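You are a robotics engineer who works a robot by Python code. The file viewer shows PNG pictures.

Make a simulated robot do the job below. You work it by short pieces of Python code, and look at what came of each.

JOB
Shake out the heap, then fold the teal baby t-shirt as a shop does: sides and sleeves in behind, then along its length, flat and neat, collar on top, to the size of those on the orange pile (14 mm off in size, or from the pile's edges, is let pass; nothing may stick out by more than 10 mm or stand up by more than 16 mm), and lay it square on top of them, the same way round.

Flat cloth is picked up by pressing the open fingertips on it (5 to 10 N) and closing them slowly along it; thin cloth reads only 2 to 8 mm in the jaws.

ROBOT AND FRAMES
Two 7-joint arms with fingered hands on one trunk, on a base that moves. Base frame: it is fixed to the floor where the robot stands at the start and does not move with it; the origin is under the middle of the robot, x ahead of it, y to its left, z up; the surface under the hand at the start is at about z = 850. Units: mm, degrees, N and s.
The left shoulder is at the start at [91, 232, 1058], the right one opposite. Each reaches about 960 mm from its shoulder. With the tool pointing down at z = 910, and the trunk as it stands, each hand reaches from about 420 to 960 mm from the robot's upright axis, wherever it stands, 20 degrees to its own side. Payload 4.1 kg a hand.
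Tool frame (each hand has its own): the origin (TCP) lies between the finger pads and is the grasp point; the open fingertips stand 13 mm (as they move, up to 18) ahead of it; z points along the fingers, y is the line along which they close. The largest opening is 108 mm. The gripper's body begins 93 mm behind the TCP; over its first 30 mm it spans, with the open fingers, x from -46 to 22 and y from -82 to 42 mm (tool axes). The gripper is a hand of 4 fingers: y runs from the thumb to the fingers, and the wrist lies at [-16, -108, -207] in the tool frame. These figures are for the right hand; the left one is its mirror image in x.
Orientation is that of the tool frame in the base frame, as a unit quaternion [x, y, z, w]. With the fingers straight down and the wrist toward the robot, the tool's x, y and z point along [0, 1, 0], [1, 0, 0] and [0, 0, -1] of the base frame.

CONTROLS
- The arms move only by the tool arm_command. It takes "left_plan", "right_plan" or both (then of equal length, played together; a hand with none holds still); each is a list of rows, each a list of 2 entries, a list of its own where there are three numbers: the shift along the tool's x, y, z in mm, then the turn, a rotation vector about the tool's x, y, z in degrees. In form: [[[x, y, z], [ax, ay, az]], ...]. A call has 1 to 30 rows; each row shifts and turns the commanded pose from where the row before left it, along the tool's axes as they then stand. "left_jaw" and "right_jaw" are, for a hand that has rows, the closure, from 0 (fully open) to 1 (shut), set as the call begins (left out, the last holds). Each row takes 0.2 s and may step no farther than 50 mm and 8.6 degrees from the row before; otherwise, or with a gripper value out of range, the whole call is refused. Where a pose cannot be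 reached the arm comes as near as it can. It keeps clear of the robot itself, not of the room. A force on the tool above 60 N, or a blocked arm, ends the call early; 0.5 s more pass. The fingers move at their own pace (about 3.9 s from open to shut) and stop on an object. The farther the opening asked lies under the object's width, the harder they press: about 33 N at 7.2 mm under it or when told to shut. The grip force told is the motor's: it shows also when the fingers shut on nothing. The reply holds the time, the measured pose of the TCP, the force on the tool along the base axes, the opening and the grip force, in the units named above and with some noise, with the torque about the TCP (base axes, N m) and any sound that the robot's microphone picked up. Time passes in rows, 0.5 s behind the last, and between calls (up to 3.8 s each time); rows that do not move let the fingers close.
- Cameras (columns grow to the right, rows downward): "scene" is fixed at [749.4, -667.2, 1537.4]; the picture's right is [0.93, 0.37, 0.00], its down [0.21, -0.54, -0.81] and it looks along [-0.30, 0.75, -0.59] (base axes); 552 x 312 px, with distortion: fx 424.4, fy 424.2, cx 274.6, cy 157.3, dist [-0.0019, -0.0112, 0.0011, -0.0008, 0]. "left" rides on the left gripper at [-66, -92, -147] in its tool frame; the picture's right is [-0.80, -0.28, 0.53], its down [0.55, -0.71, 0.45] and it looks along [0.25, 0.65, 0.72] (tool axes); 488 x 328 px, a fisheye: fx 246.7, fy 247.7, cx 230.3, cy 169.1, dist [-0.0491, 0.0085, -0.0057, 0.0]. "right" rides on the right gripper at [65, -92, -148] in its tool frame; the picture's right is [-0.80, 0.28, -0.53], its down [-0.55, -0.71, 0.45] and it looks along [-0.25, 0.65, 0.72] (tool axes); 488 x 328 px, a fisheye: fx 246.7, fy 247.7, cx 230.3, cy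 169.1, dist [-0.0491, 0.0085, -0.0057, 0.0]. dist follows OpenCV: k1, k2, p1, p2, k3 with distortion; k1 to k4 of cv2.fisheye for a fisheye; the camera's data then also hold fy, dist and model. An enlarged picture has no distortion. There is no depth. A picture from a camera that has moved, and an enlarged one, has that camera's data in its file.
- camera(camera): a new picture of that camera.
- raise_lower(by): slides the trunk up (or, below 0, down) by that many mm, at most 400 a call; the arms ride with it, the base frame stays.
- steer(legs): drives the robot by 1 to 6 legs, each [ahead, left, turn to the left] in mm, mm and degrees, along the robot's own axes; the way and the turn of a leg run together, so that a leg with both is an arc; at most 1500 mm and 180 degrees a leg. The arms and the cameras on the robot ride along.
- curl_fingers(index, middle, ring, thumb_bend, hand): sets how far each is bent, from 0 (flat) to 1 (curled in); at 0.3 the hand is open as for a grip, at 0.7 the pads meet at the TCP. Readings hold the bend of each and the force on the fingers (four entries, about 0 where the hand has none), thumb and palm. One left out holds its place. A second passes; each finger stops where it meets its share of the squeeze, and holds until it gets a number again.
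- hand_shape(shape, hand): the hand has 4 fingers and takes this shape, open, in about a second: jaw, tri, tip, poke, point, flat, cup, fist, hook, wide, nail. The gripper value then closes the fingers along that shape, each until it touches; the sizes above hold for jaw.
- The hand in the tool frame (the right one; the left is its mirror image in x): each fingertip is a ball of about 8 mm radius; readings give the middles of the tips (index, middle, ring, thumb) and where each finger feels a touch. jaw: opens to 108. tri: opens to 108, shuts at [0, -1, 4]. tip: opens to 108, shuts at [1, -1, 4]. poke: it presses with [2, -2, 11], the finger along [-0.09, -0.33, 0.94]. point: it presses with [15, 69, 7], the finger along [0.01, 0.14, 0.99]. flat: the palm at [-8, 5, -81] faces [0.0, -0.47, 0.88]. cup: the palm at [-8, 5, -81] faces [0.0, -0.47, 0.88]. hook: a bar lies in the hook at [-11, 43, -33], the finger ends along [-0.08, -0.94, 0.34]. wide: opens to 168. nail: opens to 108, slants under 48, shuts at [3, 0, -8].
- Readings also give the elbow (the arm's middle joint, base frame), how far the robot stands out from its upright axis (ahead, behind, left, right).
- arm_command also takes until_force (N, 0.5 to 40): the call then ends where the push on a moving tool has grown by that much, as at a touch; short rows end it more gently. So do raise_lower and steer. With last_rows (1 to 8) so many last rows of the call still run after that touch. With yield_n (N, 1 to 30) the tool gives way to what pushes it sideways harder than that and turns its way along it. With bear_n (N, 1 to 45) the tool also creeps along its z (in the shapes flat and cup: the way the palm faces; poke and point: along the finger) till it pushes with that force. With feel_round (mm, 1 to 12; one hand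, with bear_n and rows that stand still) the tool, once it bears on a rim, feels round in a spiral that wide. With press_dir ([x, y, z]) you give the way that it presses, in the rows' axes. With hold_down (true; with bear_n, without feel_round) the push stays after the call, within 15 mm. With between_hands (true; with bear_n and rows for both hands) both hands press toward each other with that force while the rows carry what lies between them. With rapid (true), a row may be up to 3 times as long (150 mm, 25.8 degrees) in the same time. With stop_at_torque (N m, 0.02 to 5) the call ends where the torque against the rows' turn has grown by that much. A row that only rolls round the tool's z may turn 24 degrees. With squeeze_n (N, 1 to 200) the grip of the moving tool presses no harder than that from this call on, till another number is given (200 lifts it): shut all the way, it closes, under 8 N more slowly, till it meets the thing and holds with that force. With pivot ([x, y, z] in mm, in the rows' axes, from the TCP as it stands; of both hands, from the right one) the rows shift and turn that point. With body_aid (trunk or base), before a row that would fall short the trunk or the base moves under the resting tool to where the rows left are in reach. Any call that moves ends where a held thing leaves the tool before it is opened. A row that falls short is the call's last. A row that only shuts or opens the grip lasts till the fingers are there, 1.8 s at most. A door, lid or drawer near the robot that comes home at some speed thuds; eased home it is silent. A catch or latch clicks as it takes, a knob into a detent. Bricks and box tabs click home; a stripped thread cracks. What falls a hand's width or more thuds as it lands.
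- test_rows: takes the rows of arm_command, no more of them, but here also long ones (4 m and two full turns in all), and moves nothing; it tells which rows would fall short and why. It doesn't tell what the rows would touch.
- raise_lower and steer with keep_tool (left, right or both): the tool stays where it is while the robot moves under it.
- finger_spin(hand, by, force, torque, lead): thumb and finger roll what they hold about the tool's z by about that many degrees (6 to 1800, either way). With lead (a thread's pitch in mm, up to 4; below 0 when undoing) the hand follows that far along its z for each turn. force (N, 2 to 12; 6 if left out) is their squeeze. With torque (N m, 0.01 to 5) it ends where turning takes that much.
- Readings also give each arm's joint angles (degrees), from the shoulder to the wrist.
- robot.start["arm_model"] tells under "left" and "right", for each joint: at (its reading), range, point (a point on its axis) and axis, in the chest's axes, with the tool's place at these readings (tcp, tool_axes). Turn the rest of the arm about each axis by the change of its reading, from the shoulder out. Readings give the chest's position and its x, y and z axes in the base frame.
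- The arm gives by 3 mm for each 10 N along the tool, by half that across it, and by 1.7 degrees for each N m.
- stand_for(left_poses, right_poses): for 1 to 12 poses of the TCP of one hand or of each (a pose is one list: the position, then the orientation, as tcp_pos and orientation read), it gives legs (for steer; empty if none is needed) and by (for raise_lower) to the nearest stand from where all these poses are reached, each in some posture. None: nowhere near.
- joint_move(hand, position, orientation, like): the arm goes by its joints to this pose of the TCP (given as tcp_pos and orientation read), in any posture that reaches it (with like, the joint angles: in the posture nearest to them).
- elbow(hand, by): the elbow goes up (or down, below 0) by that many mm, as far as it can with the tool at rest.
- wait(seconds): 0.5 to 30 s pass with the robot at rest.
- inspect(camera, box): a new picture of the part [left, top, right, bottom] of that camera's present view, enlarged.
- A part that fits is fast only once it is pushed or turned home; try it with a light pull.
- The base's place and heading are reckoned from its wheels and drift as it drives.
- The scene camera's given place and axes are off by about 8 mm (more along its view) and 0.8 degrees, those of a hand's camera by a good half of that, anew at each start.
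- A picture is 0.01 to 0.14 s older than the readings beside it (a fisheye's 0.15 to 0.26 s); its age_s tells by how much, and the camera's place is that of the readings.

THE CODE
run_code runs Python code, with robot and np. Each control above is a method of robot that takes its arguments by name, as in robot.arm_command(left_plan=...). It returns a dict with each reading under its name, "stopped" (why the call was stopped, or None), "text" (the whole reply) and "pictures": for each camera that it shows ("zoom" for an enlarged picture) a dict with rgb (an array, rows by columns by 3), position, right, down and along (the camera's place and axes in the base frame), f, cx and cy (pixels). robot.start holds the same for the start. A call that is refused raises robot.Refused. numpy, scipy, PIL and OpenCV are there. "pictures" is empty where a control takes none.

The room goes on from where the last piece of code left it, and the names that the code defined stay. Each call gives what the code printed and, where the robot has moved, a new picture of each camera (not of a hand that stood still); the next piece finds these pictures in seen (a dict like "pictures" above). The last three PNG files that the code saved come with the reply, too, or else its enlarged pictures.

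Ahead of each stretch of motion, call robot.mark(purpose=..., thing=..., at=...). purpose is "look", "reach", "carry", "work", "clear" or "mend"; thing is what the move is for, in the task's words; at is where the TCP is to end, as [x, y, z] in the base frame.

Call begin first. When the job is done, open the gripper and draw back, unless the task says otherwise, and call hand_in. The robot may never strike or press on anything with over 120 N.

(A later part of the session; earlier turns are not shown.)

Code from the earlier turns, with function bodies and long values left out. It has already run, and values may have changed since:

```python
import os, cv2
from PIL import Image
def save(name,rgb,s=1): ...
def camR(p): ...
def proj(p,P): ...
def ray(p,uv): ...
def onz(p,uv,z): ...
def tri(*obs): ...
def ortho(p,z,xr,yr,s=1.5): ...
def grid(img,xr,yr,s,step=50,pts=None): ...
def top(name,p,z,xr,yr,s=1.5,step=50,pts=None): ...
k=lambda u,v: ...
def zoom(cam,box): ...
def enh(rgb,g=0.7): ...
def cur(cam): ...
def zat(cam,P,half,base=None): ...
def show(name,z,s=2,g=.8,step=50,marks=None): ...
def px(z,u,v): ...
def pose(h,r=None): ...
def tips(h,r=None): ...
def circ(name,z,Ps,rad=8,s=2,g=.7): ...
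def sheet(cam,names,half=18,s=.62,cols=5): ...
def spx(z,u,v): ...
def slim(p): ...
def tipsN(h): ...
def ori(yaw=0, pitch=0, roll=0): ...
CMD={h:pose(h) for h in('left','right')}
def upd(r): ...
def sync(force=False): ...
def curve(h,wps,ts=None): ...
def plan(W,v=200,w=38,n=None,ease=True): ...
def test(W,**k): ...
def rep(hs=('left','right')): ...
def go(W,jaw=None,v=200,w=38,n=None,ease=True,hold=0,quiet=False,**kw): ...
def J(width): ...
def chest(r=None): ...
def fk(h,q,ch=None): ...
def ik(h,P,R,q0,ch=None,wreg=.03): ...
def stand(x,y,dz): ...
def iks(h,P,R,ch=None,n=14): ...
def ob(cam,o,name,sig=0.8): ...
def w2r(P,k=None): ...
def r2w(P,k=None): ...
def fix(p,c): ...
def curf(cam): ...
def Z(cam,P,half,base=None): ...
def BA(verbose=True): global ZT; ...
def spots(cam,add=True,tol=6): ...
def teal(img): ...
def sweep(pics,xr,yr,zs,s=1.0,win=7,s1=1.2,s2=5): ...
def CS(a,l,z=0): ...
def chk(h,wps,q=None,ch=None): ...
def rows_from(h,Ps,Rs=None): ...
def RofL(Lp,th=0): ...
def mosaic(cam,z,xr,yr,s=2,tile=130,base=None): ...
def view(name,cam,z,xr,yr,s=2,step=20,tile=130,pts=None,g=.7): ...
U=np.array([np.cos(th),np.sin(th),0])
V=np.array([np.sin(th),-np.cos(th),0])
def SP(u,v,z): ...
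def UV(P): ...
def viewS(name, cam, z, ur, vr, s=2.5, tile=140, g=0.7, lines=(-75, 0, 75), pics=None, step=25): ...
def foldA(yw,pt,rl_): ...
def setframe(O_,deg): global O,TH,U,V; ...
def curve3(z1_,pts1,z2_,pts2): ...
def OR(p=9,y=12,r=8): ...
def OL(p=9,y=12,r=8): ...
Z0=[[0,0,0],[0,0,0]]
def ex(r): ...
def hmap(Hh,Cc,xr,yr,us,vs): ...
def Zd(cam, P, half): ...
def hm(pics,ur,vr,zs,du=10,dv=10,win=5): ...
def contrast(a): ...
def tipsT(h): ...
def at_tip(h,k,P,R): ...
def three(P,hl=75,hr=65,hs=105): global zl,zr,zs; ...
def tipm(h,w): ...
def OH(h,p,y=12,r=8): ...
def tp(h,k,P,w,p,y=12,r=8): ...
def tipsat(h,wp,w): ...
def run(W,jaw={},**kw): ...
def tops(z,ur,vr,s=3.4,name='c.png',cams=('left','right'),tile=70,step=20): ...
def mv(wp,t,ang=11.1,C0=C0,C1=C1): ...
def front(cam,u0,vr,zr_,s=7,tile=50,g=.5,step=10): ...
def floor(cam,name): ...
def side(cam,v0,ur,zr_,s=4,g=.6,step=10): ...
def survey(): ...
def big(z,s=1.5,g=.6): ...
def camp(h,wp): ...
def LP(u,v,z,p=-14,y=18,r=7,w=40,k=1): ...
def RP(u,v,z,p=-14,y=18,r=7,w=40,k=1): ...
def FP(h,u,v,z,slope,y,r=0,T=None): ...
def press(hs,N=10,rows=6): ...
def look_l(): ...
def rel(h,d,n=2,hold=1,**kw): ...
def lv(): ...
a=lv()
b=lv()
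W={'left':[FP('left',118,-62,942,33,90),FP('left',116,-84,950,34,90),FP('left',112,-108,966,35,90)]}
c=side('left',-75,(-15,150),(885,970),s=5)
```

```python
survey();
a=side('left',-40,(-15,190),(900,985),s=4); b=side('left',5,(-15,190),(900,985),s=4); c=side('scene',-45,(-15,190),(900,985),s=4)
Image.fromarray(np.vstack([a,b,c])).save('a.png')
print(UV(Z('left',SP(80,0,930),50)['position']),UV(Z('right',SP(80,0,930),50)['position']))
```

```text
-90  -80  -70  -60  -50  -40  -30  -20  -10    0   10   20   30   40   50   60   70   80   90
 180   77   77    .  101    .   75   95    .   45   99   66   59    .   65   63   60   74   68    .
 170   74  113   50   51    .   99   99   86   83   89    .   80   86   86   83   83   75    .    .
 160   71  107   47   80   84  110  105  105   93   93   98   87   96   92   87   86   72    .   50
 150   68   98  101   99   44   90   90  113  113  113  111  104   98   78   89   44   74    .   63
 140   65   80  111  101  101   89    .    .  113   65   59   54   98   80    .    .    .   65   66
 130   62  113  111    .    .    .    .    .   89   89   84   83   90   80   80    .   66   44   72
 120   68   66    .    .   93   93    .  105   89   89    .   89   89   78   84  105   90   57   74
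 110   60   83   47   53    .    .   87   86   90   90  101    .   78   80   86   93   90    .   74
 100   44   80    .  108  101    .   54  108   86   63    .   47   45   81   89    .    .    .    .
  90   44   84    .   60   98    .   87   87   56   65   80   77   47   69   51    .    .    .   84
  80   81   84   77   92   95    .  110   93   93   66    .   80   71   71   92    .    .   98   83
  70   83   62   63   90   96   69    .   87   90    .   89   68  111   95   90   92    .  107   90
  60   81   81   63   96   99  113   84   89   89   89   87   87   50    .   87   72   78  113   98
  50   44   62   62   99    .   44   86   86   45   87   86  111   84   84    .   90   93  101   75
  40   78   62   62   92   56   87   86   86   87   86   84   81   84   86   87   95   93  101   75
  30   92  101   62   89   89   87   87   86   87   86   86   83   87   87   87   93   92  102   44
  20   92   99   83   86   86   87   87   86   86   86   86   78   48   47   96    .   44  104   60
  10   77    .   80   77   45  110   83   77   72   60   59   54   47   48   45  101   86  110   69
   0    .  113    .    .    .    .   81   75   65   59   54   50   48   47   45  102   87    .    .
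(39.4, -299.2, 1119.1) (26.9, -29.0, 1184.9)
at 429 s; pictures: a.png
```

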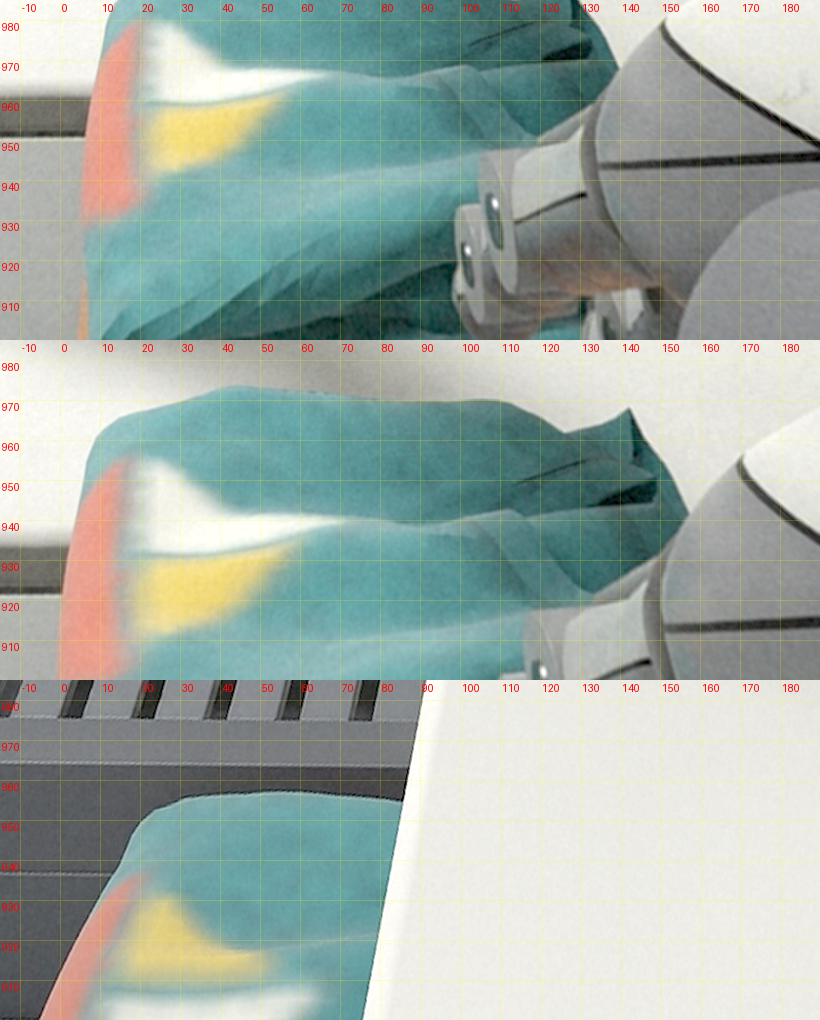

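```python
W={'left':[FP('left',118,-70,972,32,90),FP('left',122,-34,964,28,90),FP('left',122,-33,941,27,90),FP('left',122,-51,938,27,90)]}
robot.mark(purpose='mend',thing='teal baby t-shirt (smooth the upper half outward)',at=W['left'][-1][0].round().tolist())
r=go(W,v=70,w=20,hold=1); print([UV(t) for t in tips('left')])
viewS('c.png','right',928,(-10,195),(-115,115),s=4.0,tile=70,step=10,g=.5);
```

```text
t 431.0 err {'left': 0.3}
left [727.3 372.1 914.4] F [0.8, -0.7, -0.7] w 0.0 g 0.0 ff [0.1, 0.0, 0.0, 0.0, 0.0, 0.1] elb [405.0, 522.0, 1164.0] q [70, 55, -61, 62, 121, -79, -76]
["left joints allow a turn about the tool's z of: [30.0, -170.0]"]
[(96.9, -62.2, 943.4), (121.0, -55.0, 931.5), (145.5, -60.5, 942.6), (95.9, -111.7, 944.8)]
at 431 s; pictures: scene, left, c.png
```

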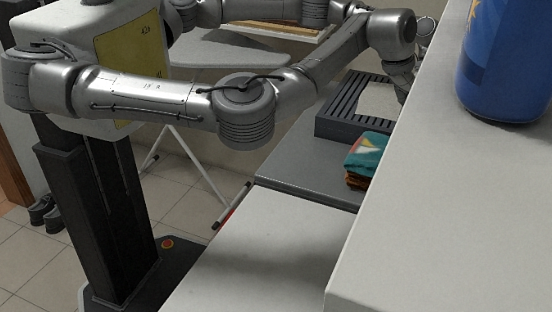

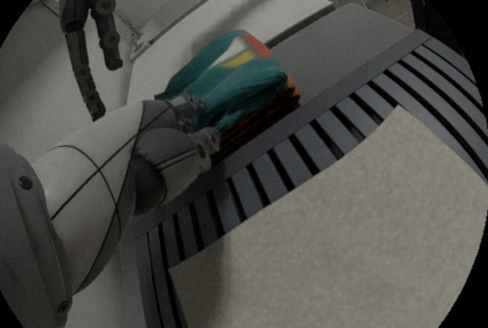

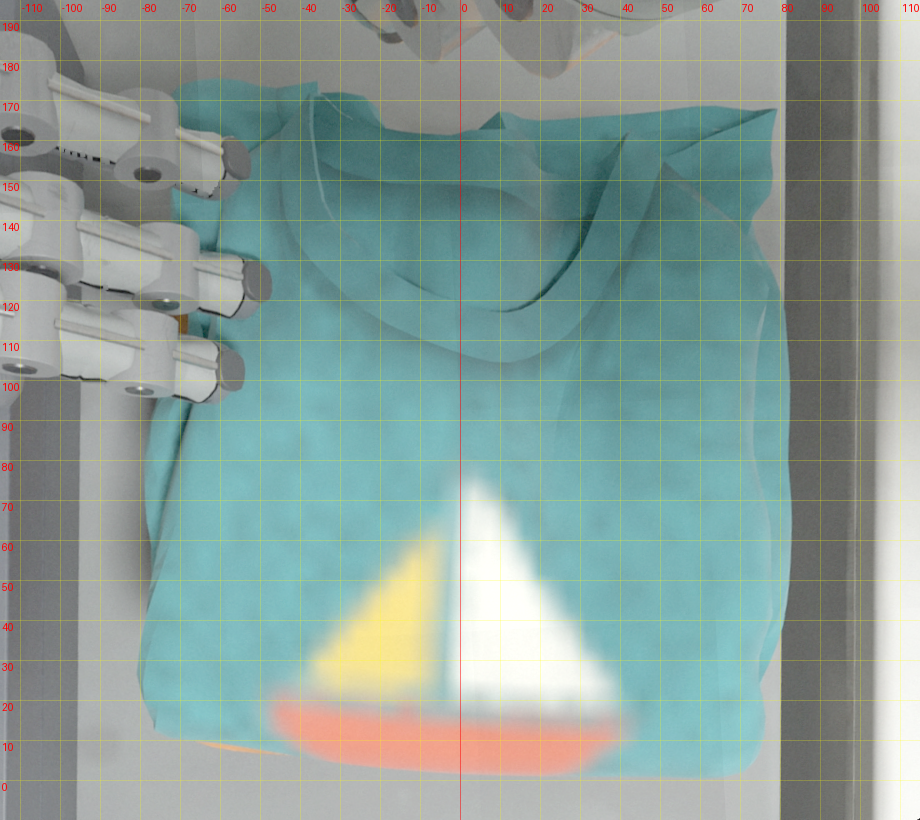

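```python
sync(True)
W={'right':[FP('right',135,50,988,30,58),FP('right',80,60,962,13,88),FP('right',76,58,933,10,90)]}
test(W)
robot.mark(purpose='reach',thing='teal baby t-shirt (right side)',at=W['right'][-1][0].round().tolist())
r=go(W,v=140,w=36,hold=1); sync(True); print([UV(t) for t in tips('right')])
a=side('right',78,(-15,150),(880,965),s=5); b=side('left',62,(-15,150),(890,975),s=5)
Image.fromarray(np.vstack([a,b])).save('a.png')
```

```text
12 rows: every row is in reach
right fingertips at the last pose, as now bent (base frame): [[655.0, 140.0, 935.0], [680.0, 151.0, 933.0], [703.0, 139.0, 934.0], [652.0, 91.0, 922.0]]
t 433.9 err {'right': 0.5}
right [664.1  49.  876.7] F [-0.2, -1.9, 0.1] w 103.8 g 0.0 ff [0.0, 0.0, 0.0, 0.0, 0.1, 0.0] elb [396.0, -331.0, 1023.0] q [53, 35, -45, 90, 96, -58, -42]
["right joints allow a turn about the tool's z of: [140.0, -140.0]"]
[(52.0, 70.3, 934.6), (76.1, 58.2, 932.6), (99.7, 69.1, 934.2), (50.8, 119.5, 921.3)]
at 434 s; pictures: scene, right, a.png
```

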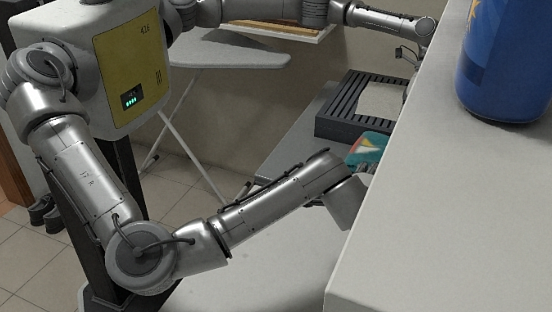

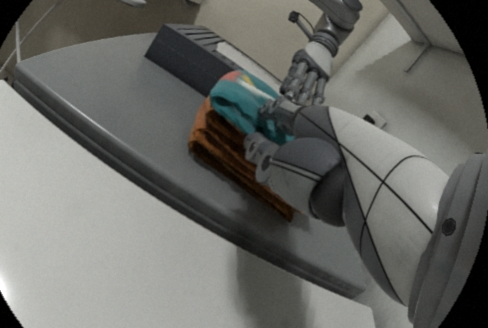

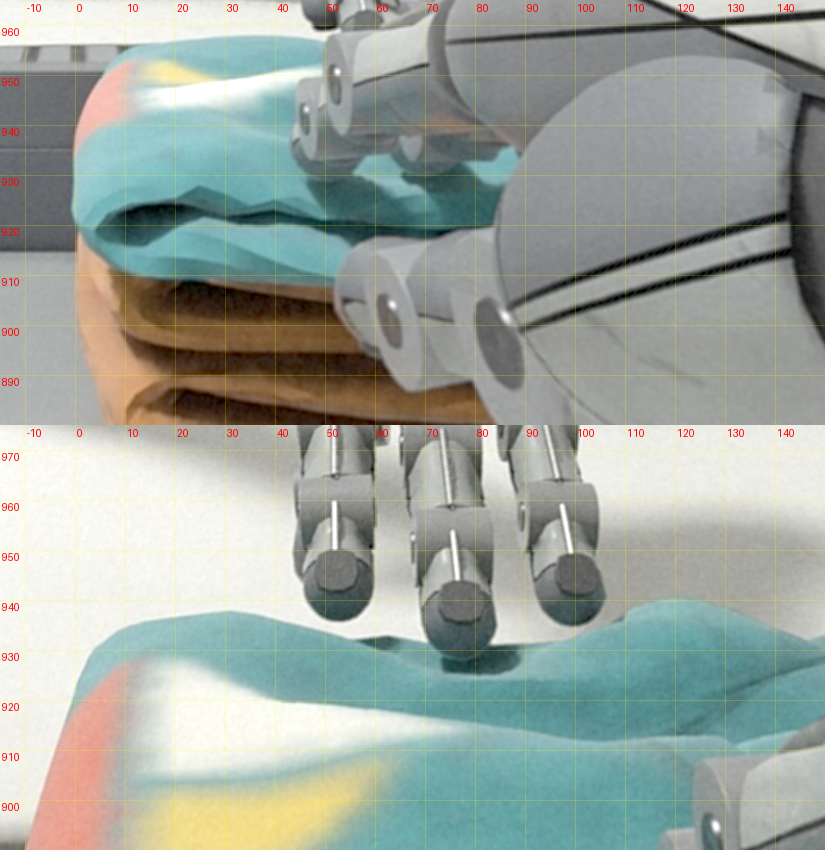

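```python
robot.mark(purpose='work',thing='teal baby t-shirt (draw the right side inward)',at=(pose('right')[0]+[0,12,-10]).round().tolist())
r=press(['right'],6,6)
d=CMD['right'][1].inv().apply([0,0,-1.]); s_=CMD['right'][1].inv().apply(-V*12/4)
r=upd(robot.arm_command(right_plan=[[s_.round(3).tolist(),[0,0,0]]]*4+[Z0]*2,bear_n=6,press_dir=d.round(4).tolist())); sync(True); rep(['right']); ex(r)
print([UV(t) for t in tips('right')])
a=side('right',78,(-15,150),(880,965),s=5); b=side('left',30,(-15,150),(890,975),s=5)
Image.fromarray(np.vstack([a,b])).save('a.png')
```

```text
right [663.6  48.7 868. ] F [1.0, -2.7, 4.7] w 103.8 g 0.0 ff [0.0, 0.0, 0.0, 0.0, 0.0, 0.0] elb [393.0, -330.0, 1017.0] q [52, 34, -45, 90, 96, -57, -43]
[]
[[(51.6, 71.0, 926.6), (76.8, 58.4, 926.8), (99.4, 68.4, 926.6), (50.3, 120.1, 912.9)]]
right [665.   60.  867.2] F [0.3, -4.3, 6.4] w 103.8 g 0.1 ff [0.0, 0.0, 0.1, 0.0, 0.1, 0.1] elb [396.0, -322.0, 1015.0] q [52, 33, -45, 89, 95, -56, -43]
[]
[(52.4, 60.2, 926.5), (77.4, 49.2, 924.5), (100.2, 58.9, 926.6), (51.1, 109.1, 912.4)]
at 437 s; pictures: scene, right, a.png
```

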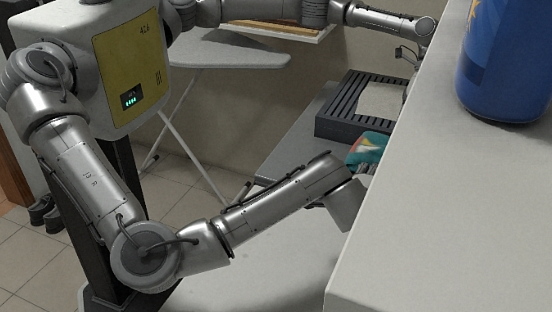

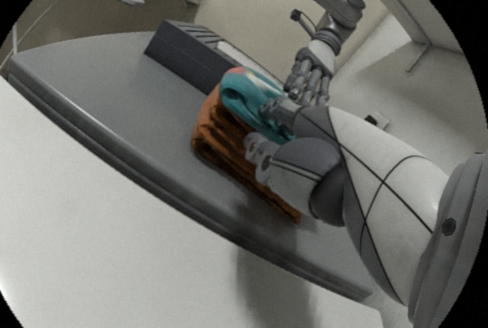

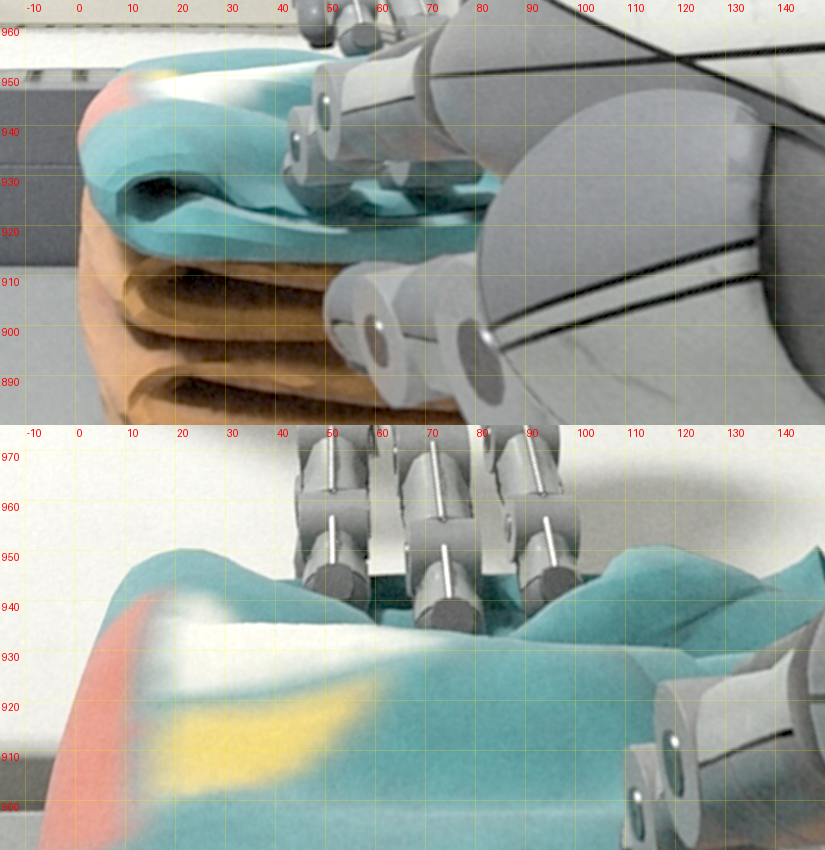

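```python
W={'right':[FP('right',77,50,948,10,90),FP('right',76,76,948,10,90),FP('right',76,77,931,10,90),FP('right',76,60,928,10,90)]}
robot.mark(purpose='mend',thing='teal baby t-shirt (right flap of the lower half)',at=W['right'][-1][0].round().tolist())
r=go(W,v=60,w=20,hold=1); sync(True); print([UV(t) for t in tips('right')])
def look_r(n='a.png'):
    a=side('right',78,(-15,150),(880,965),s=5); b=side('left',78,(-15,150),(890,975),s=5)
    return np.vstack([a,b])
A=look_r()
r=press(['right'],5,5)
B=look_r()
Image.fromarray(np.hstack([A,B])).save('a.png'); print(UV(Z('left',SP(80,0,930),50)['position']),UV(Z('right',SP(80,0,930),50)['position']))
```

```text
t 439.3 err {'right': 1.9}
right [663.6  47.4 870.4] F [0.4, -2.5, 1.2] w 0.0 g 0.0 ff [0.0, 0.0, 0.0, 0.0, 0.0, 0.0] elb [395.0, -329.0, 1019.9] q [53, 34, -45, 90, 95, -58, -42]
["right joints allow a turn about the tool's z of: [140.0, -140.0]"]
[(50.2, 70.4, 925.6), (75.6, 58.8, 924.8), (98.5, 69.3, 926.8), (49.9, 120.5, 914.3)]
right [663.3  46.9 866. ] F [-0.1, -3.0, 3.1] w 0.0 g 0.1 ff [0.1, 0.0, 0.0, 0.1, 0.0, 0.0] elb [394.0, -328.0, 1018.0] q [52, 34, -45, 89, 95, -58, -42]
[]
[[(51.6, 71.8, 922.8), (76.0, 58.4, 922.5), (98.8, 69.9, 922.2), (50.0, 121.0, 909.9)]]
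(49.1, -260.9, 1062.9) (-1.1, 291.2, 979.4)
at 441 s; pictures: scene, right, a.png
```

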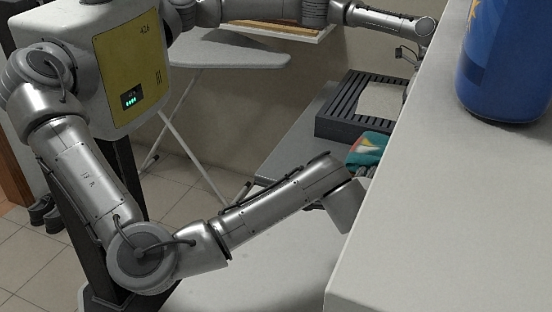

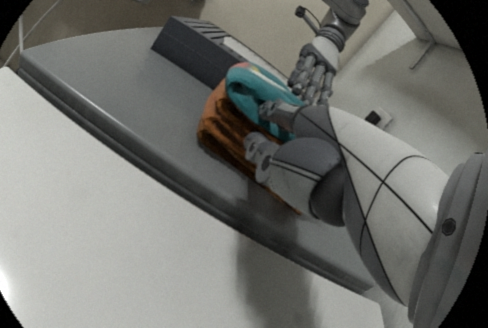

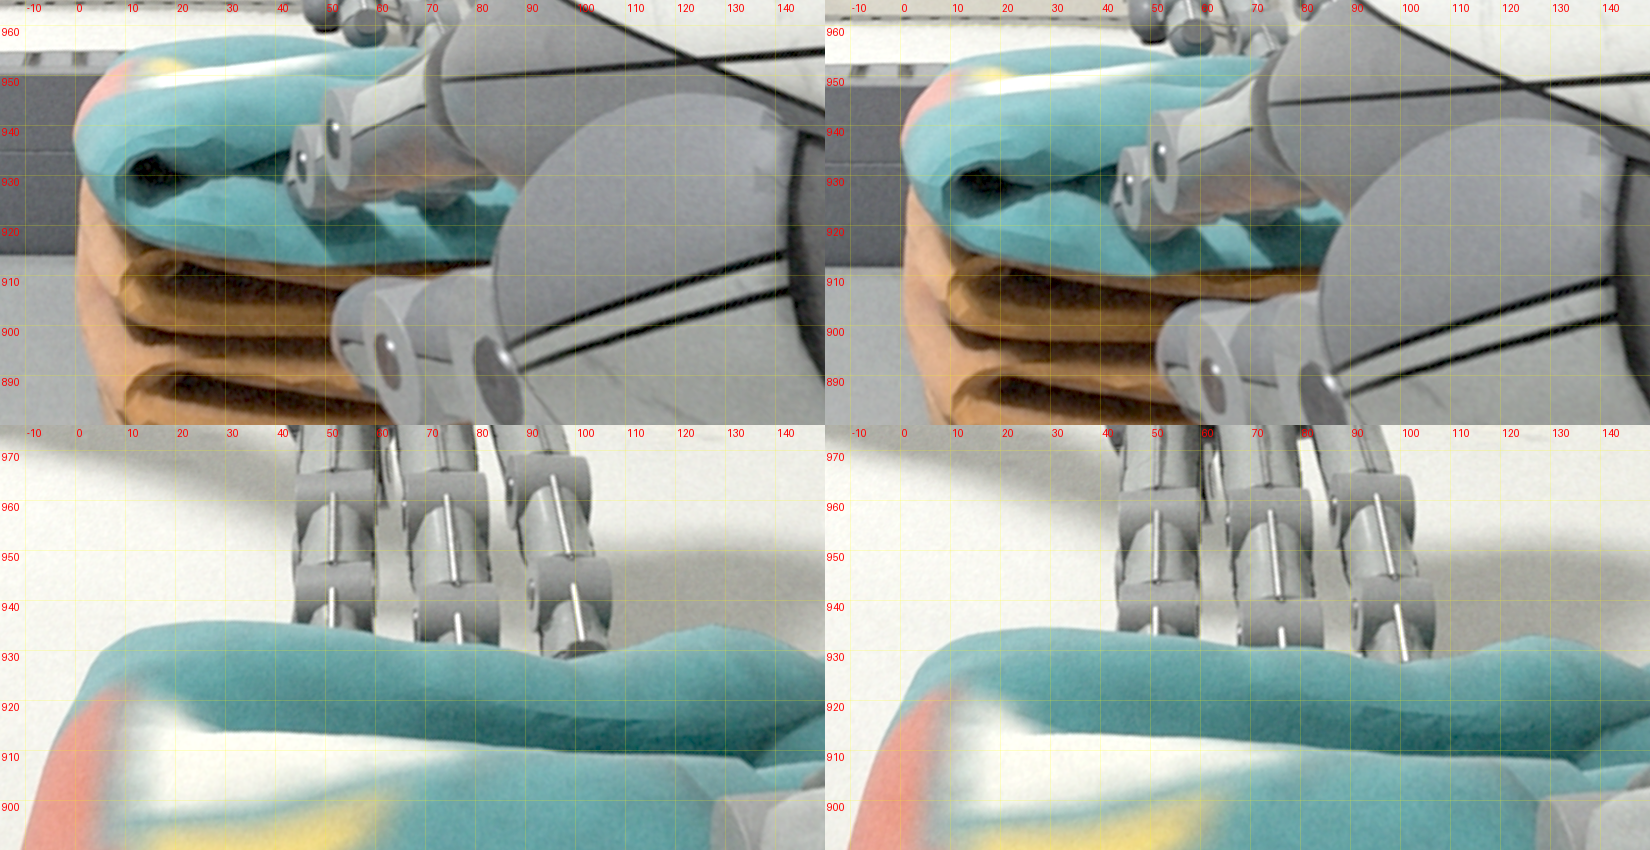

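```python
robot.mark(purpose='work',thing='teal baby t-shirt (draw the right flap inward)',at=(pose('right')[0]+[0,13,0]).round().tolist())
d=CMD['right'][1].inv().apply([0,0,-1.]); s_=CMD['right'][1].inv().apply(-V*14/4)
r=upd(robot.arm_command(right_plan=[[s_.round(3).tolist(),[0,0,0]]]*4+[Z0]*2,bear_n=5,press_dir=d.round(4).tolist())); sync(True); rep(['right']); ex(r)
print([UV(t) for t in tips('right')])
A=look_r()
Image.fromarray(np.hstack([B,A])).save('a.png')
zr=Z('right',SP(45,75,920),30); show('b.png',zr,1.6);
```

```text
right [664.   60.4 865.5] F [1.7, -4.4, 5.5] w 103.8 g 0.0 ff [0.0, 0.1, 0.0, 0.0, 0.0, 0.1] elb [398.0, -319.0, 1015.0] q [53, 33, -46, 89, 94, -58, -42]
[]
[(51.8, 59.1, 922.9), (74.9, 46.0, 921.7), (98.8, 57.0, 922.6), (50.0, 107.9, 909.9)]
at 442 s; pictures: scene, right, a.png, b.png
```

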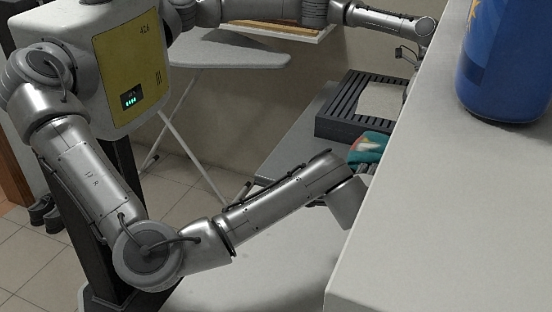

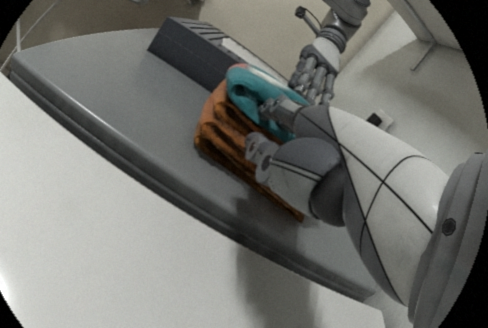

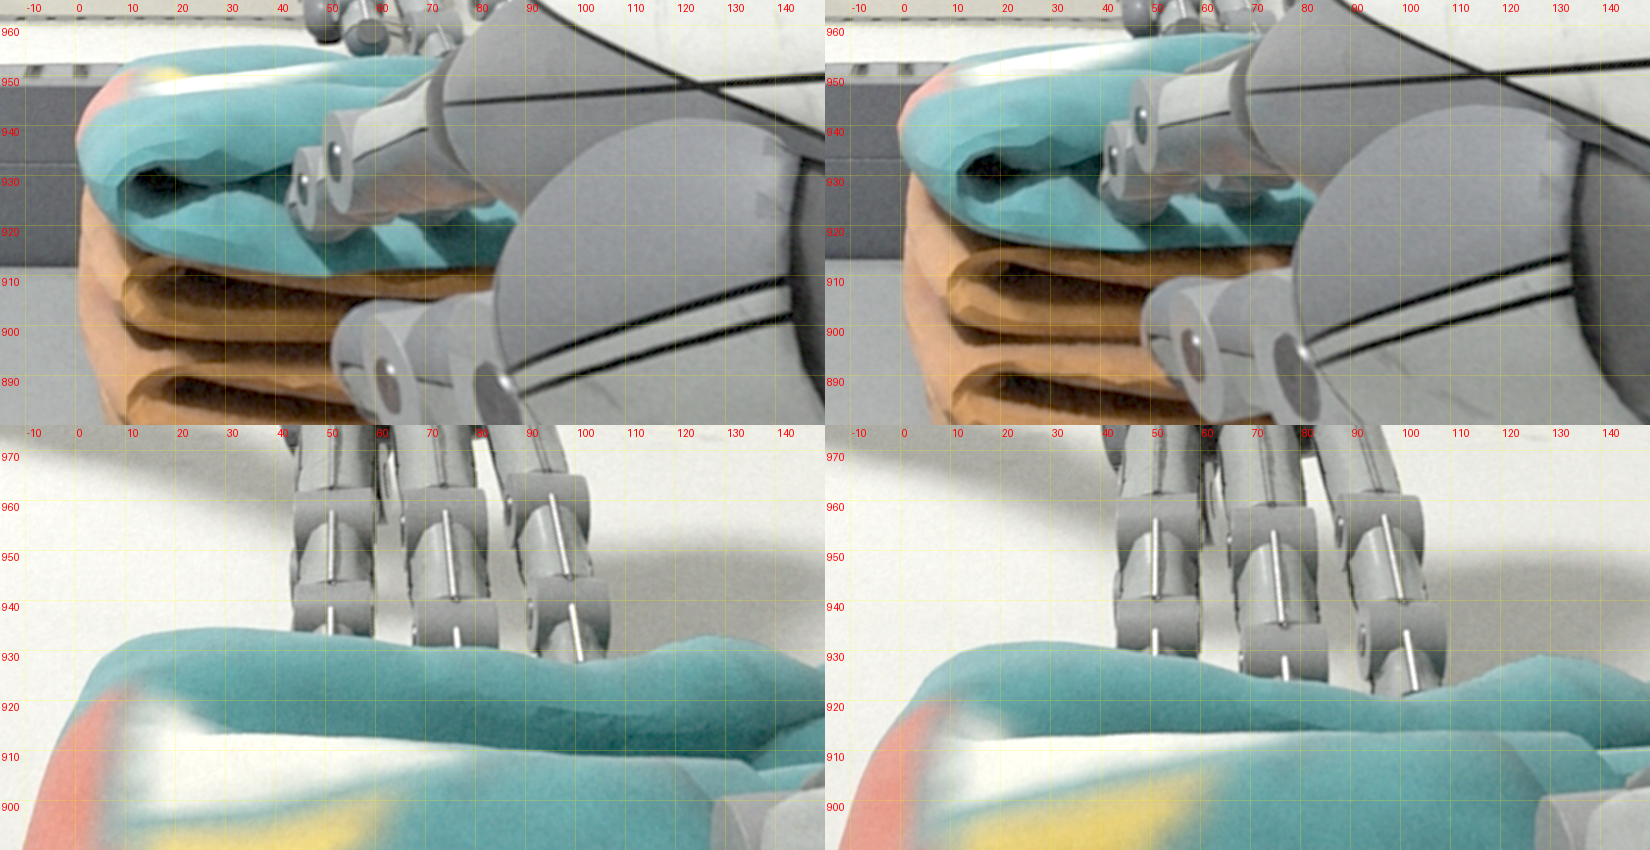

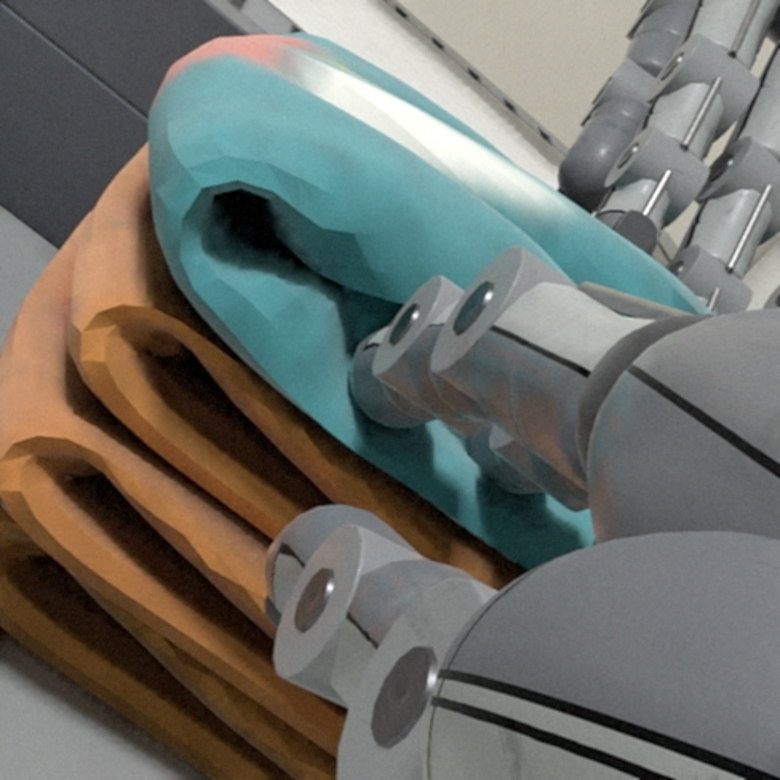

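```python
W={'right':[FP('right',76,47,936,10,90),FP('right',76,62,940,10,90),FP('right',77,84,946,11,90),FP('right',80,82,968,14,90)]}
robot.mark(purpose='clear',thing='teal baby t-shirt (right side)',at=W['right'][-1][0].round().tolist())
r=go(W,v=50,w=20,hold=1); sync(True); print([UV(t) for t in tips('right')])
A=look_r(); c=side('scene',76,(-15,150),(880,965),s=5); d_=side('right',5,(-15,150),(900,985),s=5)
Image.fromarray(np.hstack([A,np.vstack([c,d_])])).save('a.png')
```

```text
t 444.5 err {'right': 2.5}
right [667.4  23.4 918.4] F [0.3, -1.0, -0.1] w 103.8 g 0.0 ff [0.0, 0.0, 0.1, 0.0, 0.1, 0.0] elb [404.0, -344.0, 1052.0] q [56, 38, -44, 93, 95, -63, -37]
["right joints allow a turn about the tool's z of: [190.0, -140.0]"]
[(56.9, 91.7, 968.5), (81.0, 79.6, 965.6), (103.9, 89.6, 968.3), (55.1, 141.3, 959.3)]
at 445 s; pictures: scene, right, a.png
```

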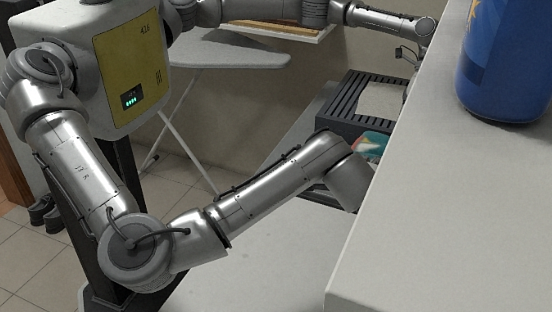

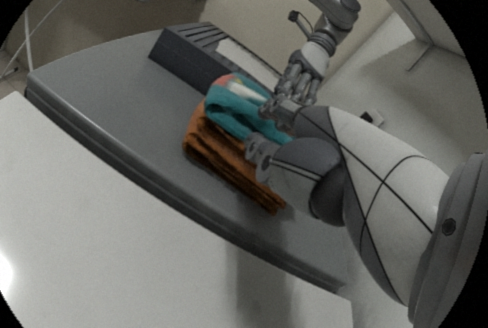

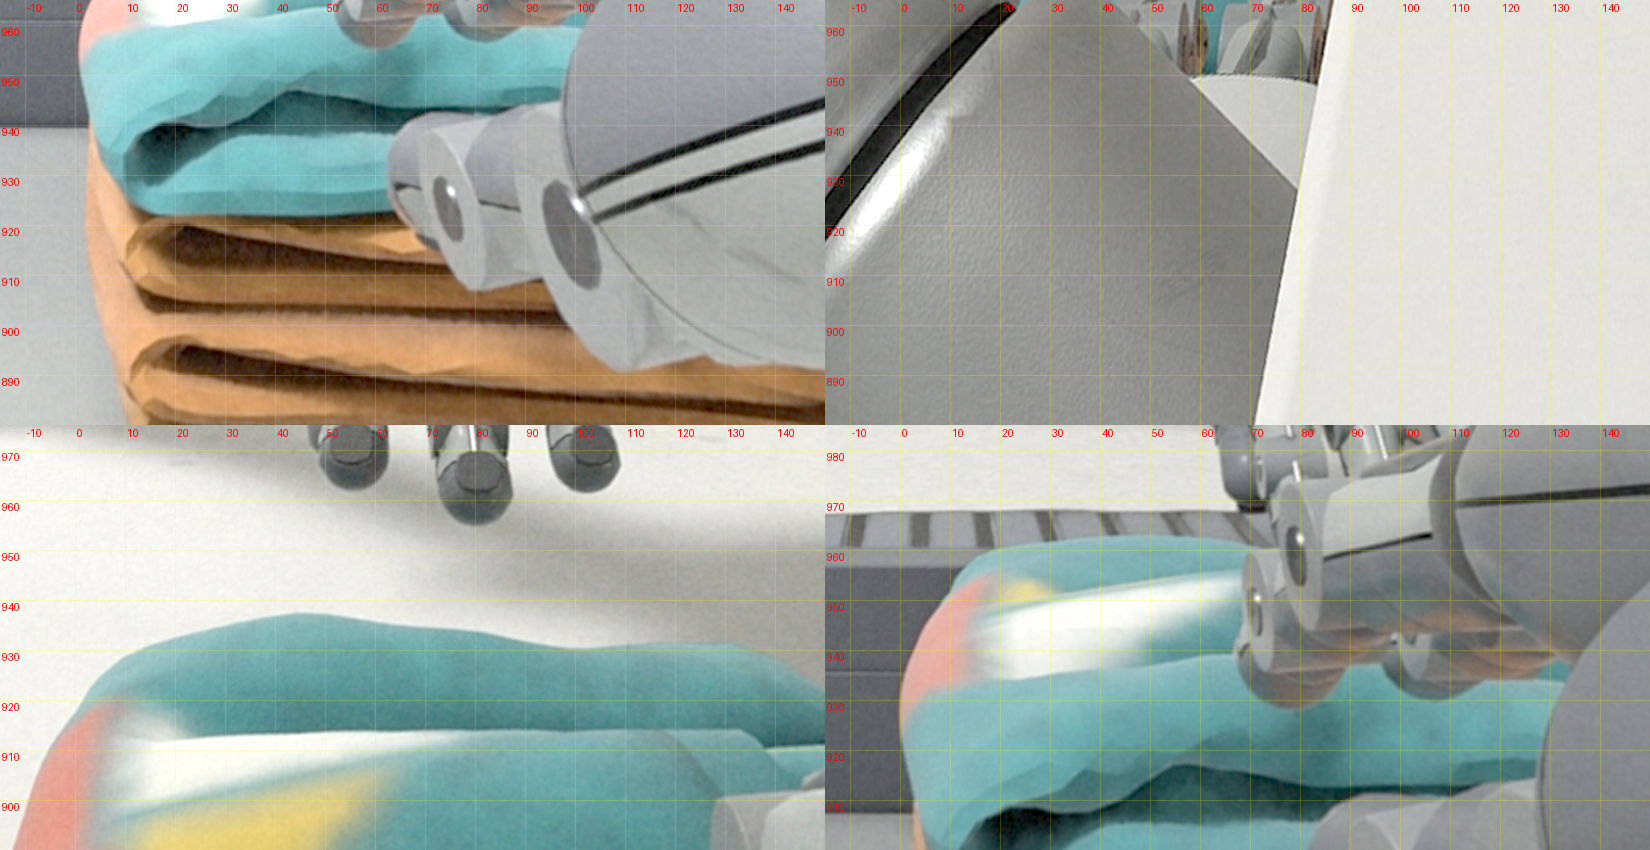

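```python
W={'left':[FP('left',121,-52,964,27,90),FP('left',114,-20,968,26,90),FP('left',112,-18,940,26,90),FP('left',112,-40,938,26,90)],
   'right':[FP('right',84,60,972,16,90),FP('right',88,28,968,18,90),FP('right',88,27,937,18,90),FP('right',88,48,934,18,90)]}
test(W)
robot.mark(purpose='work',thing='teal baby t-shirt (smooth the upper half outward)',at=W['right'][-1][0].round().tolist())
r=go(W,v=60,w=20,hold=1); sync(True); print([UV(t) for t in tips('left')],[UV(t) for t in tips('right')])
three(SP(88,0,930),70,70,120)
```

```text
4 rows: every row is in reach
left fingertips at the last pose, as now bent (base frame): [[698.0, 259.0, 944.0], [722.0, 250.0, 933.0], [746.0, 255.0, 943.0], [700.0, 309.0, 945.0]]
right fingertips at the last pose, as now bent (base frame): [[669.0, 149.0, 938.0], [694.0, 160.0, 934.0], [716.0, 148.0, 937.0], [665.0, 99.0, 932.0]]
t 447.4 err {'left': 1.0, 'right': 0.4}
left [715.8 361.2 912.4] F [0.1, 0.1, -0.8] w 0.0 g 0.1 ff [0.1, 0.0, 0.1, 0.1, 0.0, 0.1] elb [397.0, 531.0, 1161.9] q [68, 56, -60, 66, 121, -77, -74]
right [676.1  51.4 893.1] F [1.0, -0.7, -0.4] w 103.8 g 0.1 ff [0.0, 0.0, 0.0, 0.0, 0.1, 0.0] elb [417.0, -312.0, 1048.0] q [58, 33, -47, 88, 91, -63, -36]
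["left joints allow a turn about the tool's z of: [40.0, -230.0]", "right joints allow a turn about the tool's z of: [190.0, -140.0]"]
[(86.3, -51.3, 943.5), (111.3, -43.5, 934.3), (134.9, -49.7, 942.5), (85.2, -100.8, 944.0)] [(64.0, 60.5, 937.6), (88.6, 46.5, 934.9), (111.0, 58.3, 937.2), (62.3, 110.6, 931.4)]
at 447 s; pictures: scene, right, left, a.png, b.png
```

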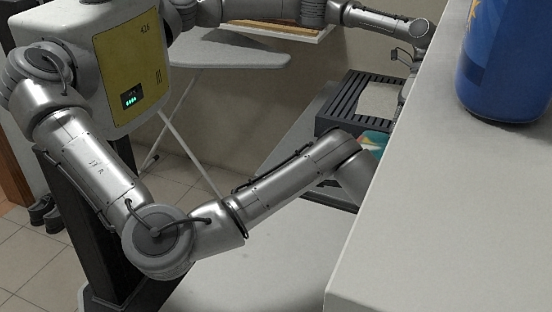

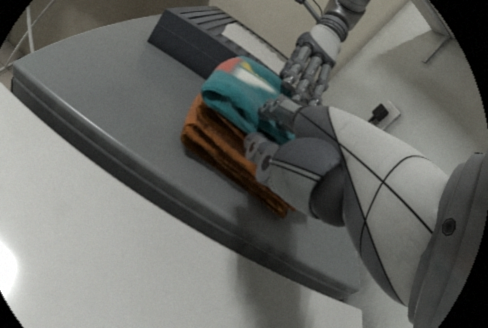

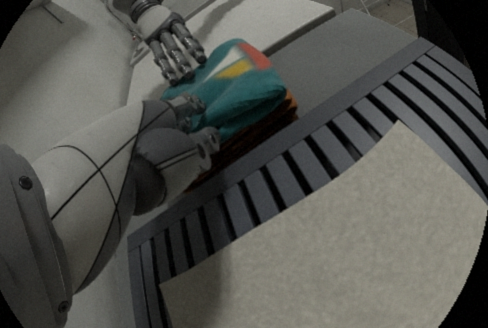

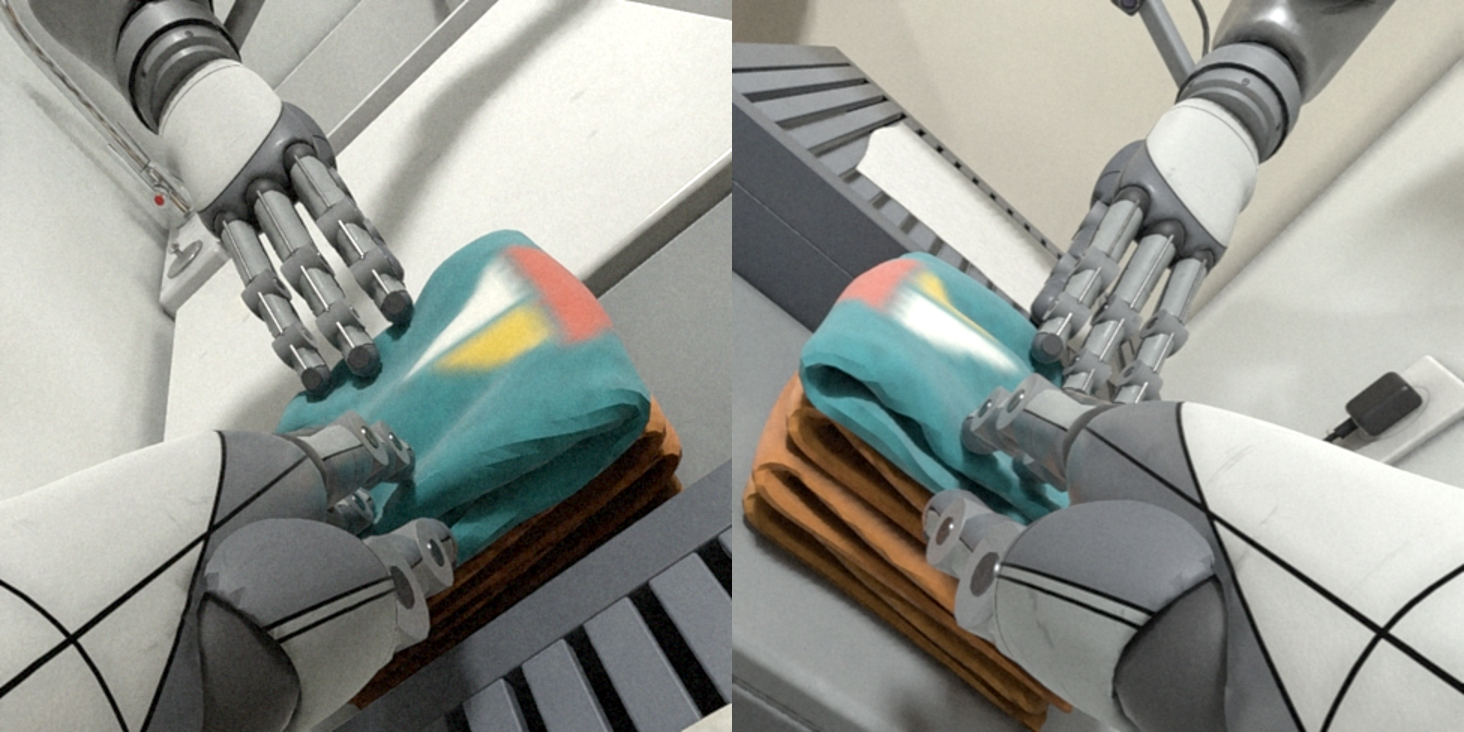

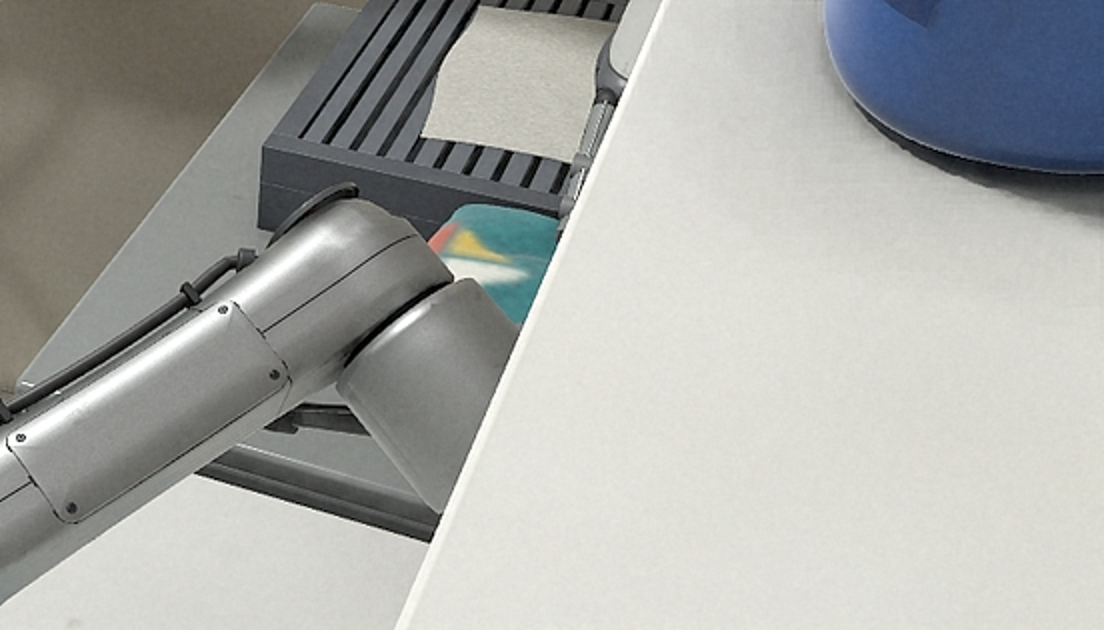

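```python
W={'left':[FP('left',112,-42,968,28,88),FP('left',155,-88,992,40,55),FP('left',188,-96,990,48,25)],
   'right':[FP('right',90,50,966,20,88),FP('right',150,86,992,34,57),FP('right',188,96,990,48,25)]}
robot.mark(purpose='clear',thing='teal baby t-shirt (let go, check its size)',at=W['right'][-1][0].round().tolist())
r=go(W,v=150,w=36,hold=2); sync(True)
tops(925,(-20,200),(-115,115),s=3.0,name='c.png')
survey();
print(UV(Z('left',SP(80,0,930),50)['position']),UV(Z('right',SP(80,0,930),50)['position']))
```

```text
t 450.8 err {'left': 1.2, 'right': 0.4}
left [ 694.6  343.3 1010. ] F [1.5, 0.5, -0.8] w 0.0 g 0.1 ff [0.0, 0.1, 0.2, 0.1, 0.0, 0.0] elb [376.0, 552.0, 1262.0] q [84, 66, -79, 96, 92, -69, 22]
right [ 679.4   74.4 1009.5] F [1.7, 0.9, 0.9] w 103.8 g 0.0 ff [0.0, 0.0, 0.1, 0.0, 0.1, 0.0] elb [469.0, -233.0, 1163.0] q [80, 27, -58, 89, 69, -92, 50]
["left joints allow a turn about the tool's z of: [80.0, -150.0]", "right joints allow a turn about the tool's z of: [100.0, -80.0]"]
      -90  -80  -70  -60  -50  -40  -30  -20  -10    0   10   20   30   40   50   60   70   80   90
 180  108    .    .    .   84    .   81   45   56   60   63   47   45    .    .   77    .    .  113
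 170   68   72   74   78   92   99    .   53   44   66   71   66    .    .    .   78   69   98    .
 160   66   71   72   80   84   66   83   60   80   71    .   71   50   54   78   72    .    .    .
 150   66   71    .   48   63   87   87   83   84   84    .   75   54   80   80   80    .    .   44
 140   95   71    .   93   86   87   45   81   86   86    .   47   78   81   81    .    .   92   44
 130   96   74    .   87   84   84   84   83   86   90   78   77   80   81   83   62    .   87   89
 120   98   74    .   84   83   81   83   84   89   92    .   78   80   83   86   86   84   87   89
 110   99   75    .   84   83   81   81   84   86   77   81   78   80   84   87   86   86   86   90
 100   95   72   56   86   86   83   83   87   90   89   83   80   80   81   86   86    .   86   86
  90   93   74   89   89   87   84   84   89   92   90   86   80   80   81   87   87    .   86   86
  80   93   74   89   90   87   86   86   90   92   90   86   81   78   81   86   86    .   86   87
  70   77    .   89   90   87   86   86   92   92   90   89   83   80   83   86   86    .   87   92
  60   93    .   87   90   87   86   86   90   92   90   89   84   81   87   86   68    .   87   92
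  50   92   84   87   90   87   86   87   89   90   90   87   86   83   86   89   86   53   87   89
  40   56   84   87   89   87   86   86   89   89   89   84   84   84   87   89   87    .   89   92
  30   59   84   86   87   87   87   86   89   44   89   86   84   86   87   89   87    .   87   89
  20  105   84   83   84   86   86   86   87   87   87   87   86   87   87   90    .   83   87   92
  10   44    .   78   87   83   77   69   86   86   86   87   83   86   87   84   75   80   47   93
   0    .    .   92   96   77   71   66   60   44   81   77   77   81   81   69   51    .    .    .
(20.0, -94.2, 1182.7) (20.6, 87.7, 1177.0)
at 451 s; pictures: scene, right, left, c.png
```

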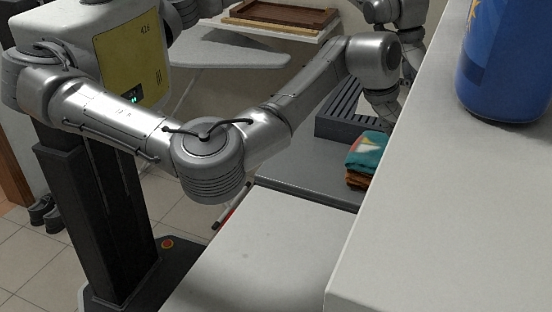

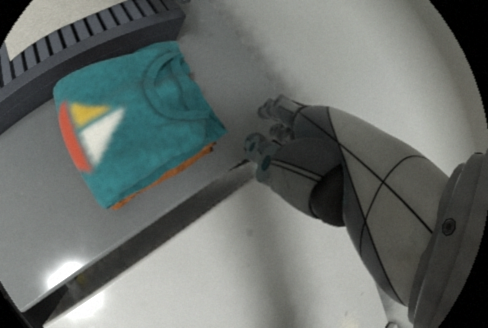

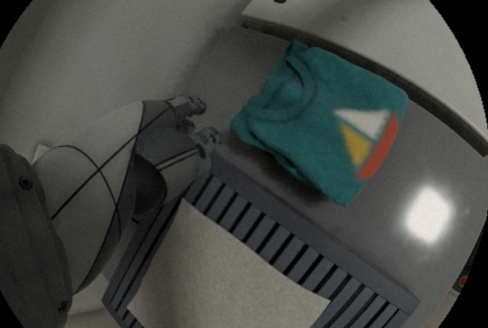

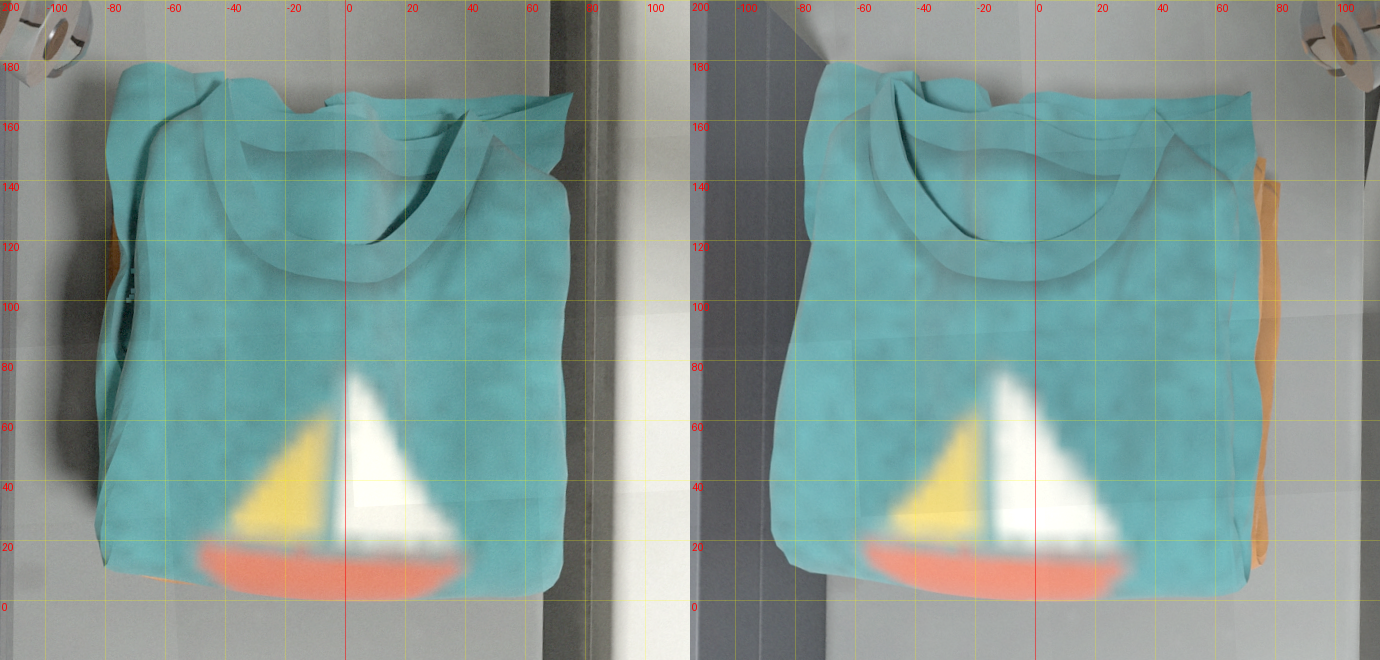

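```python
viewS('v1.png','left',922,(-5,190),(-100,-50),s=6,tile=50,step=10,g=.45); a=np.array(Image.open('v1.png'))
viewS('v1.png','right',922,(-5,190),(50,100),s=6,tile=50,step=10,g=.45); b=np.array(Image.open('v1.png')); os.remove('v1.png')
Image.fromarray(np.hstack([a,b])).save('a.png')
tops(925,(-20,30),(-95,95),s=3.7,name='b.png',tile=50,step=10)
zs=Z('scene',SP(40,0,910),85); show('c.png',zs,2);
```

```text
at 451 s; pictures: a.png, b.png, c.png
```

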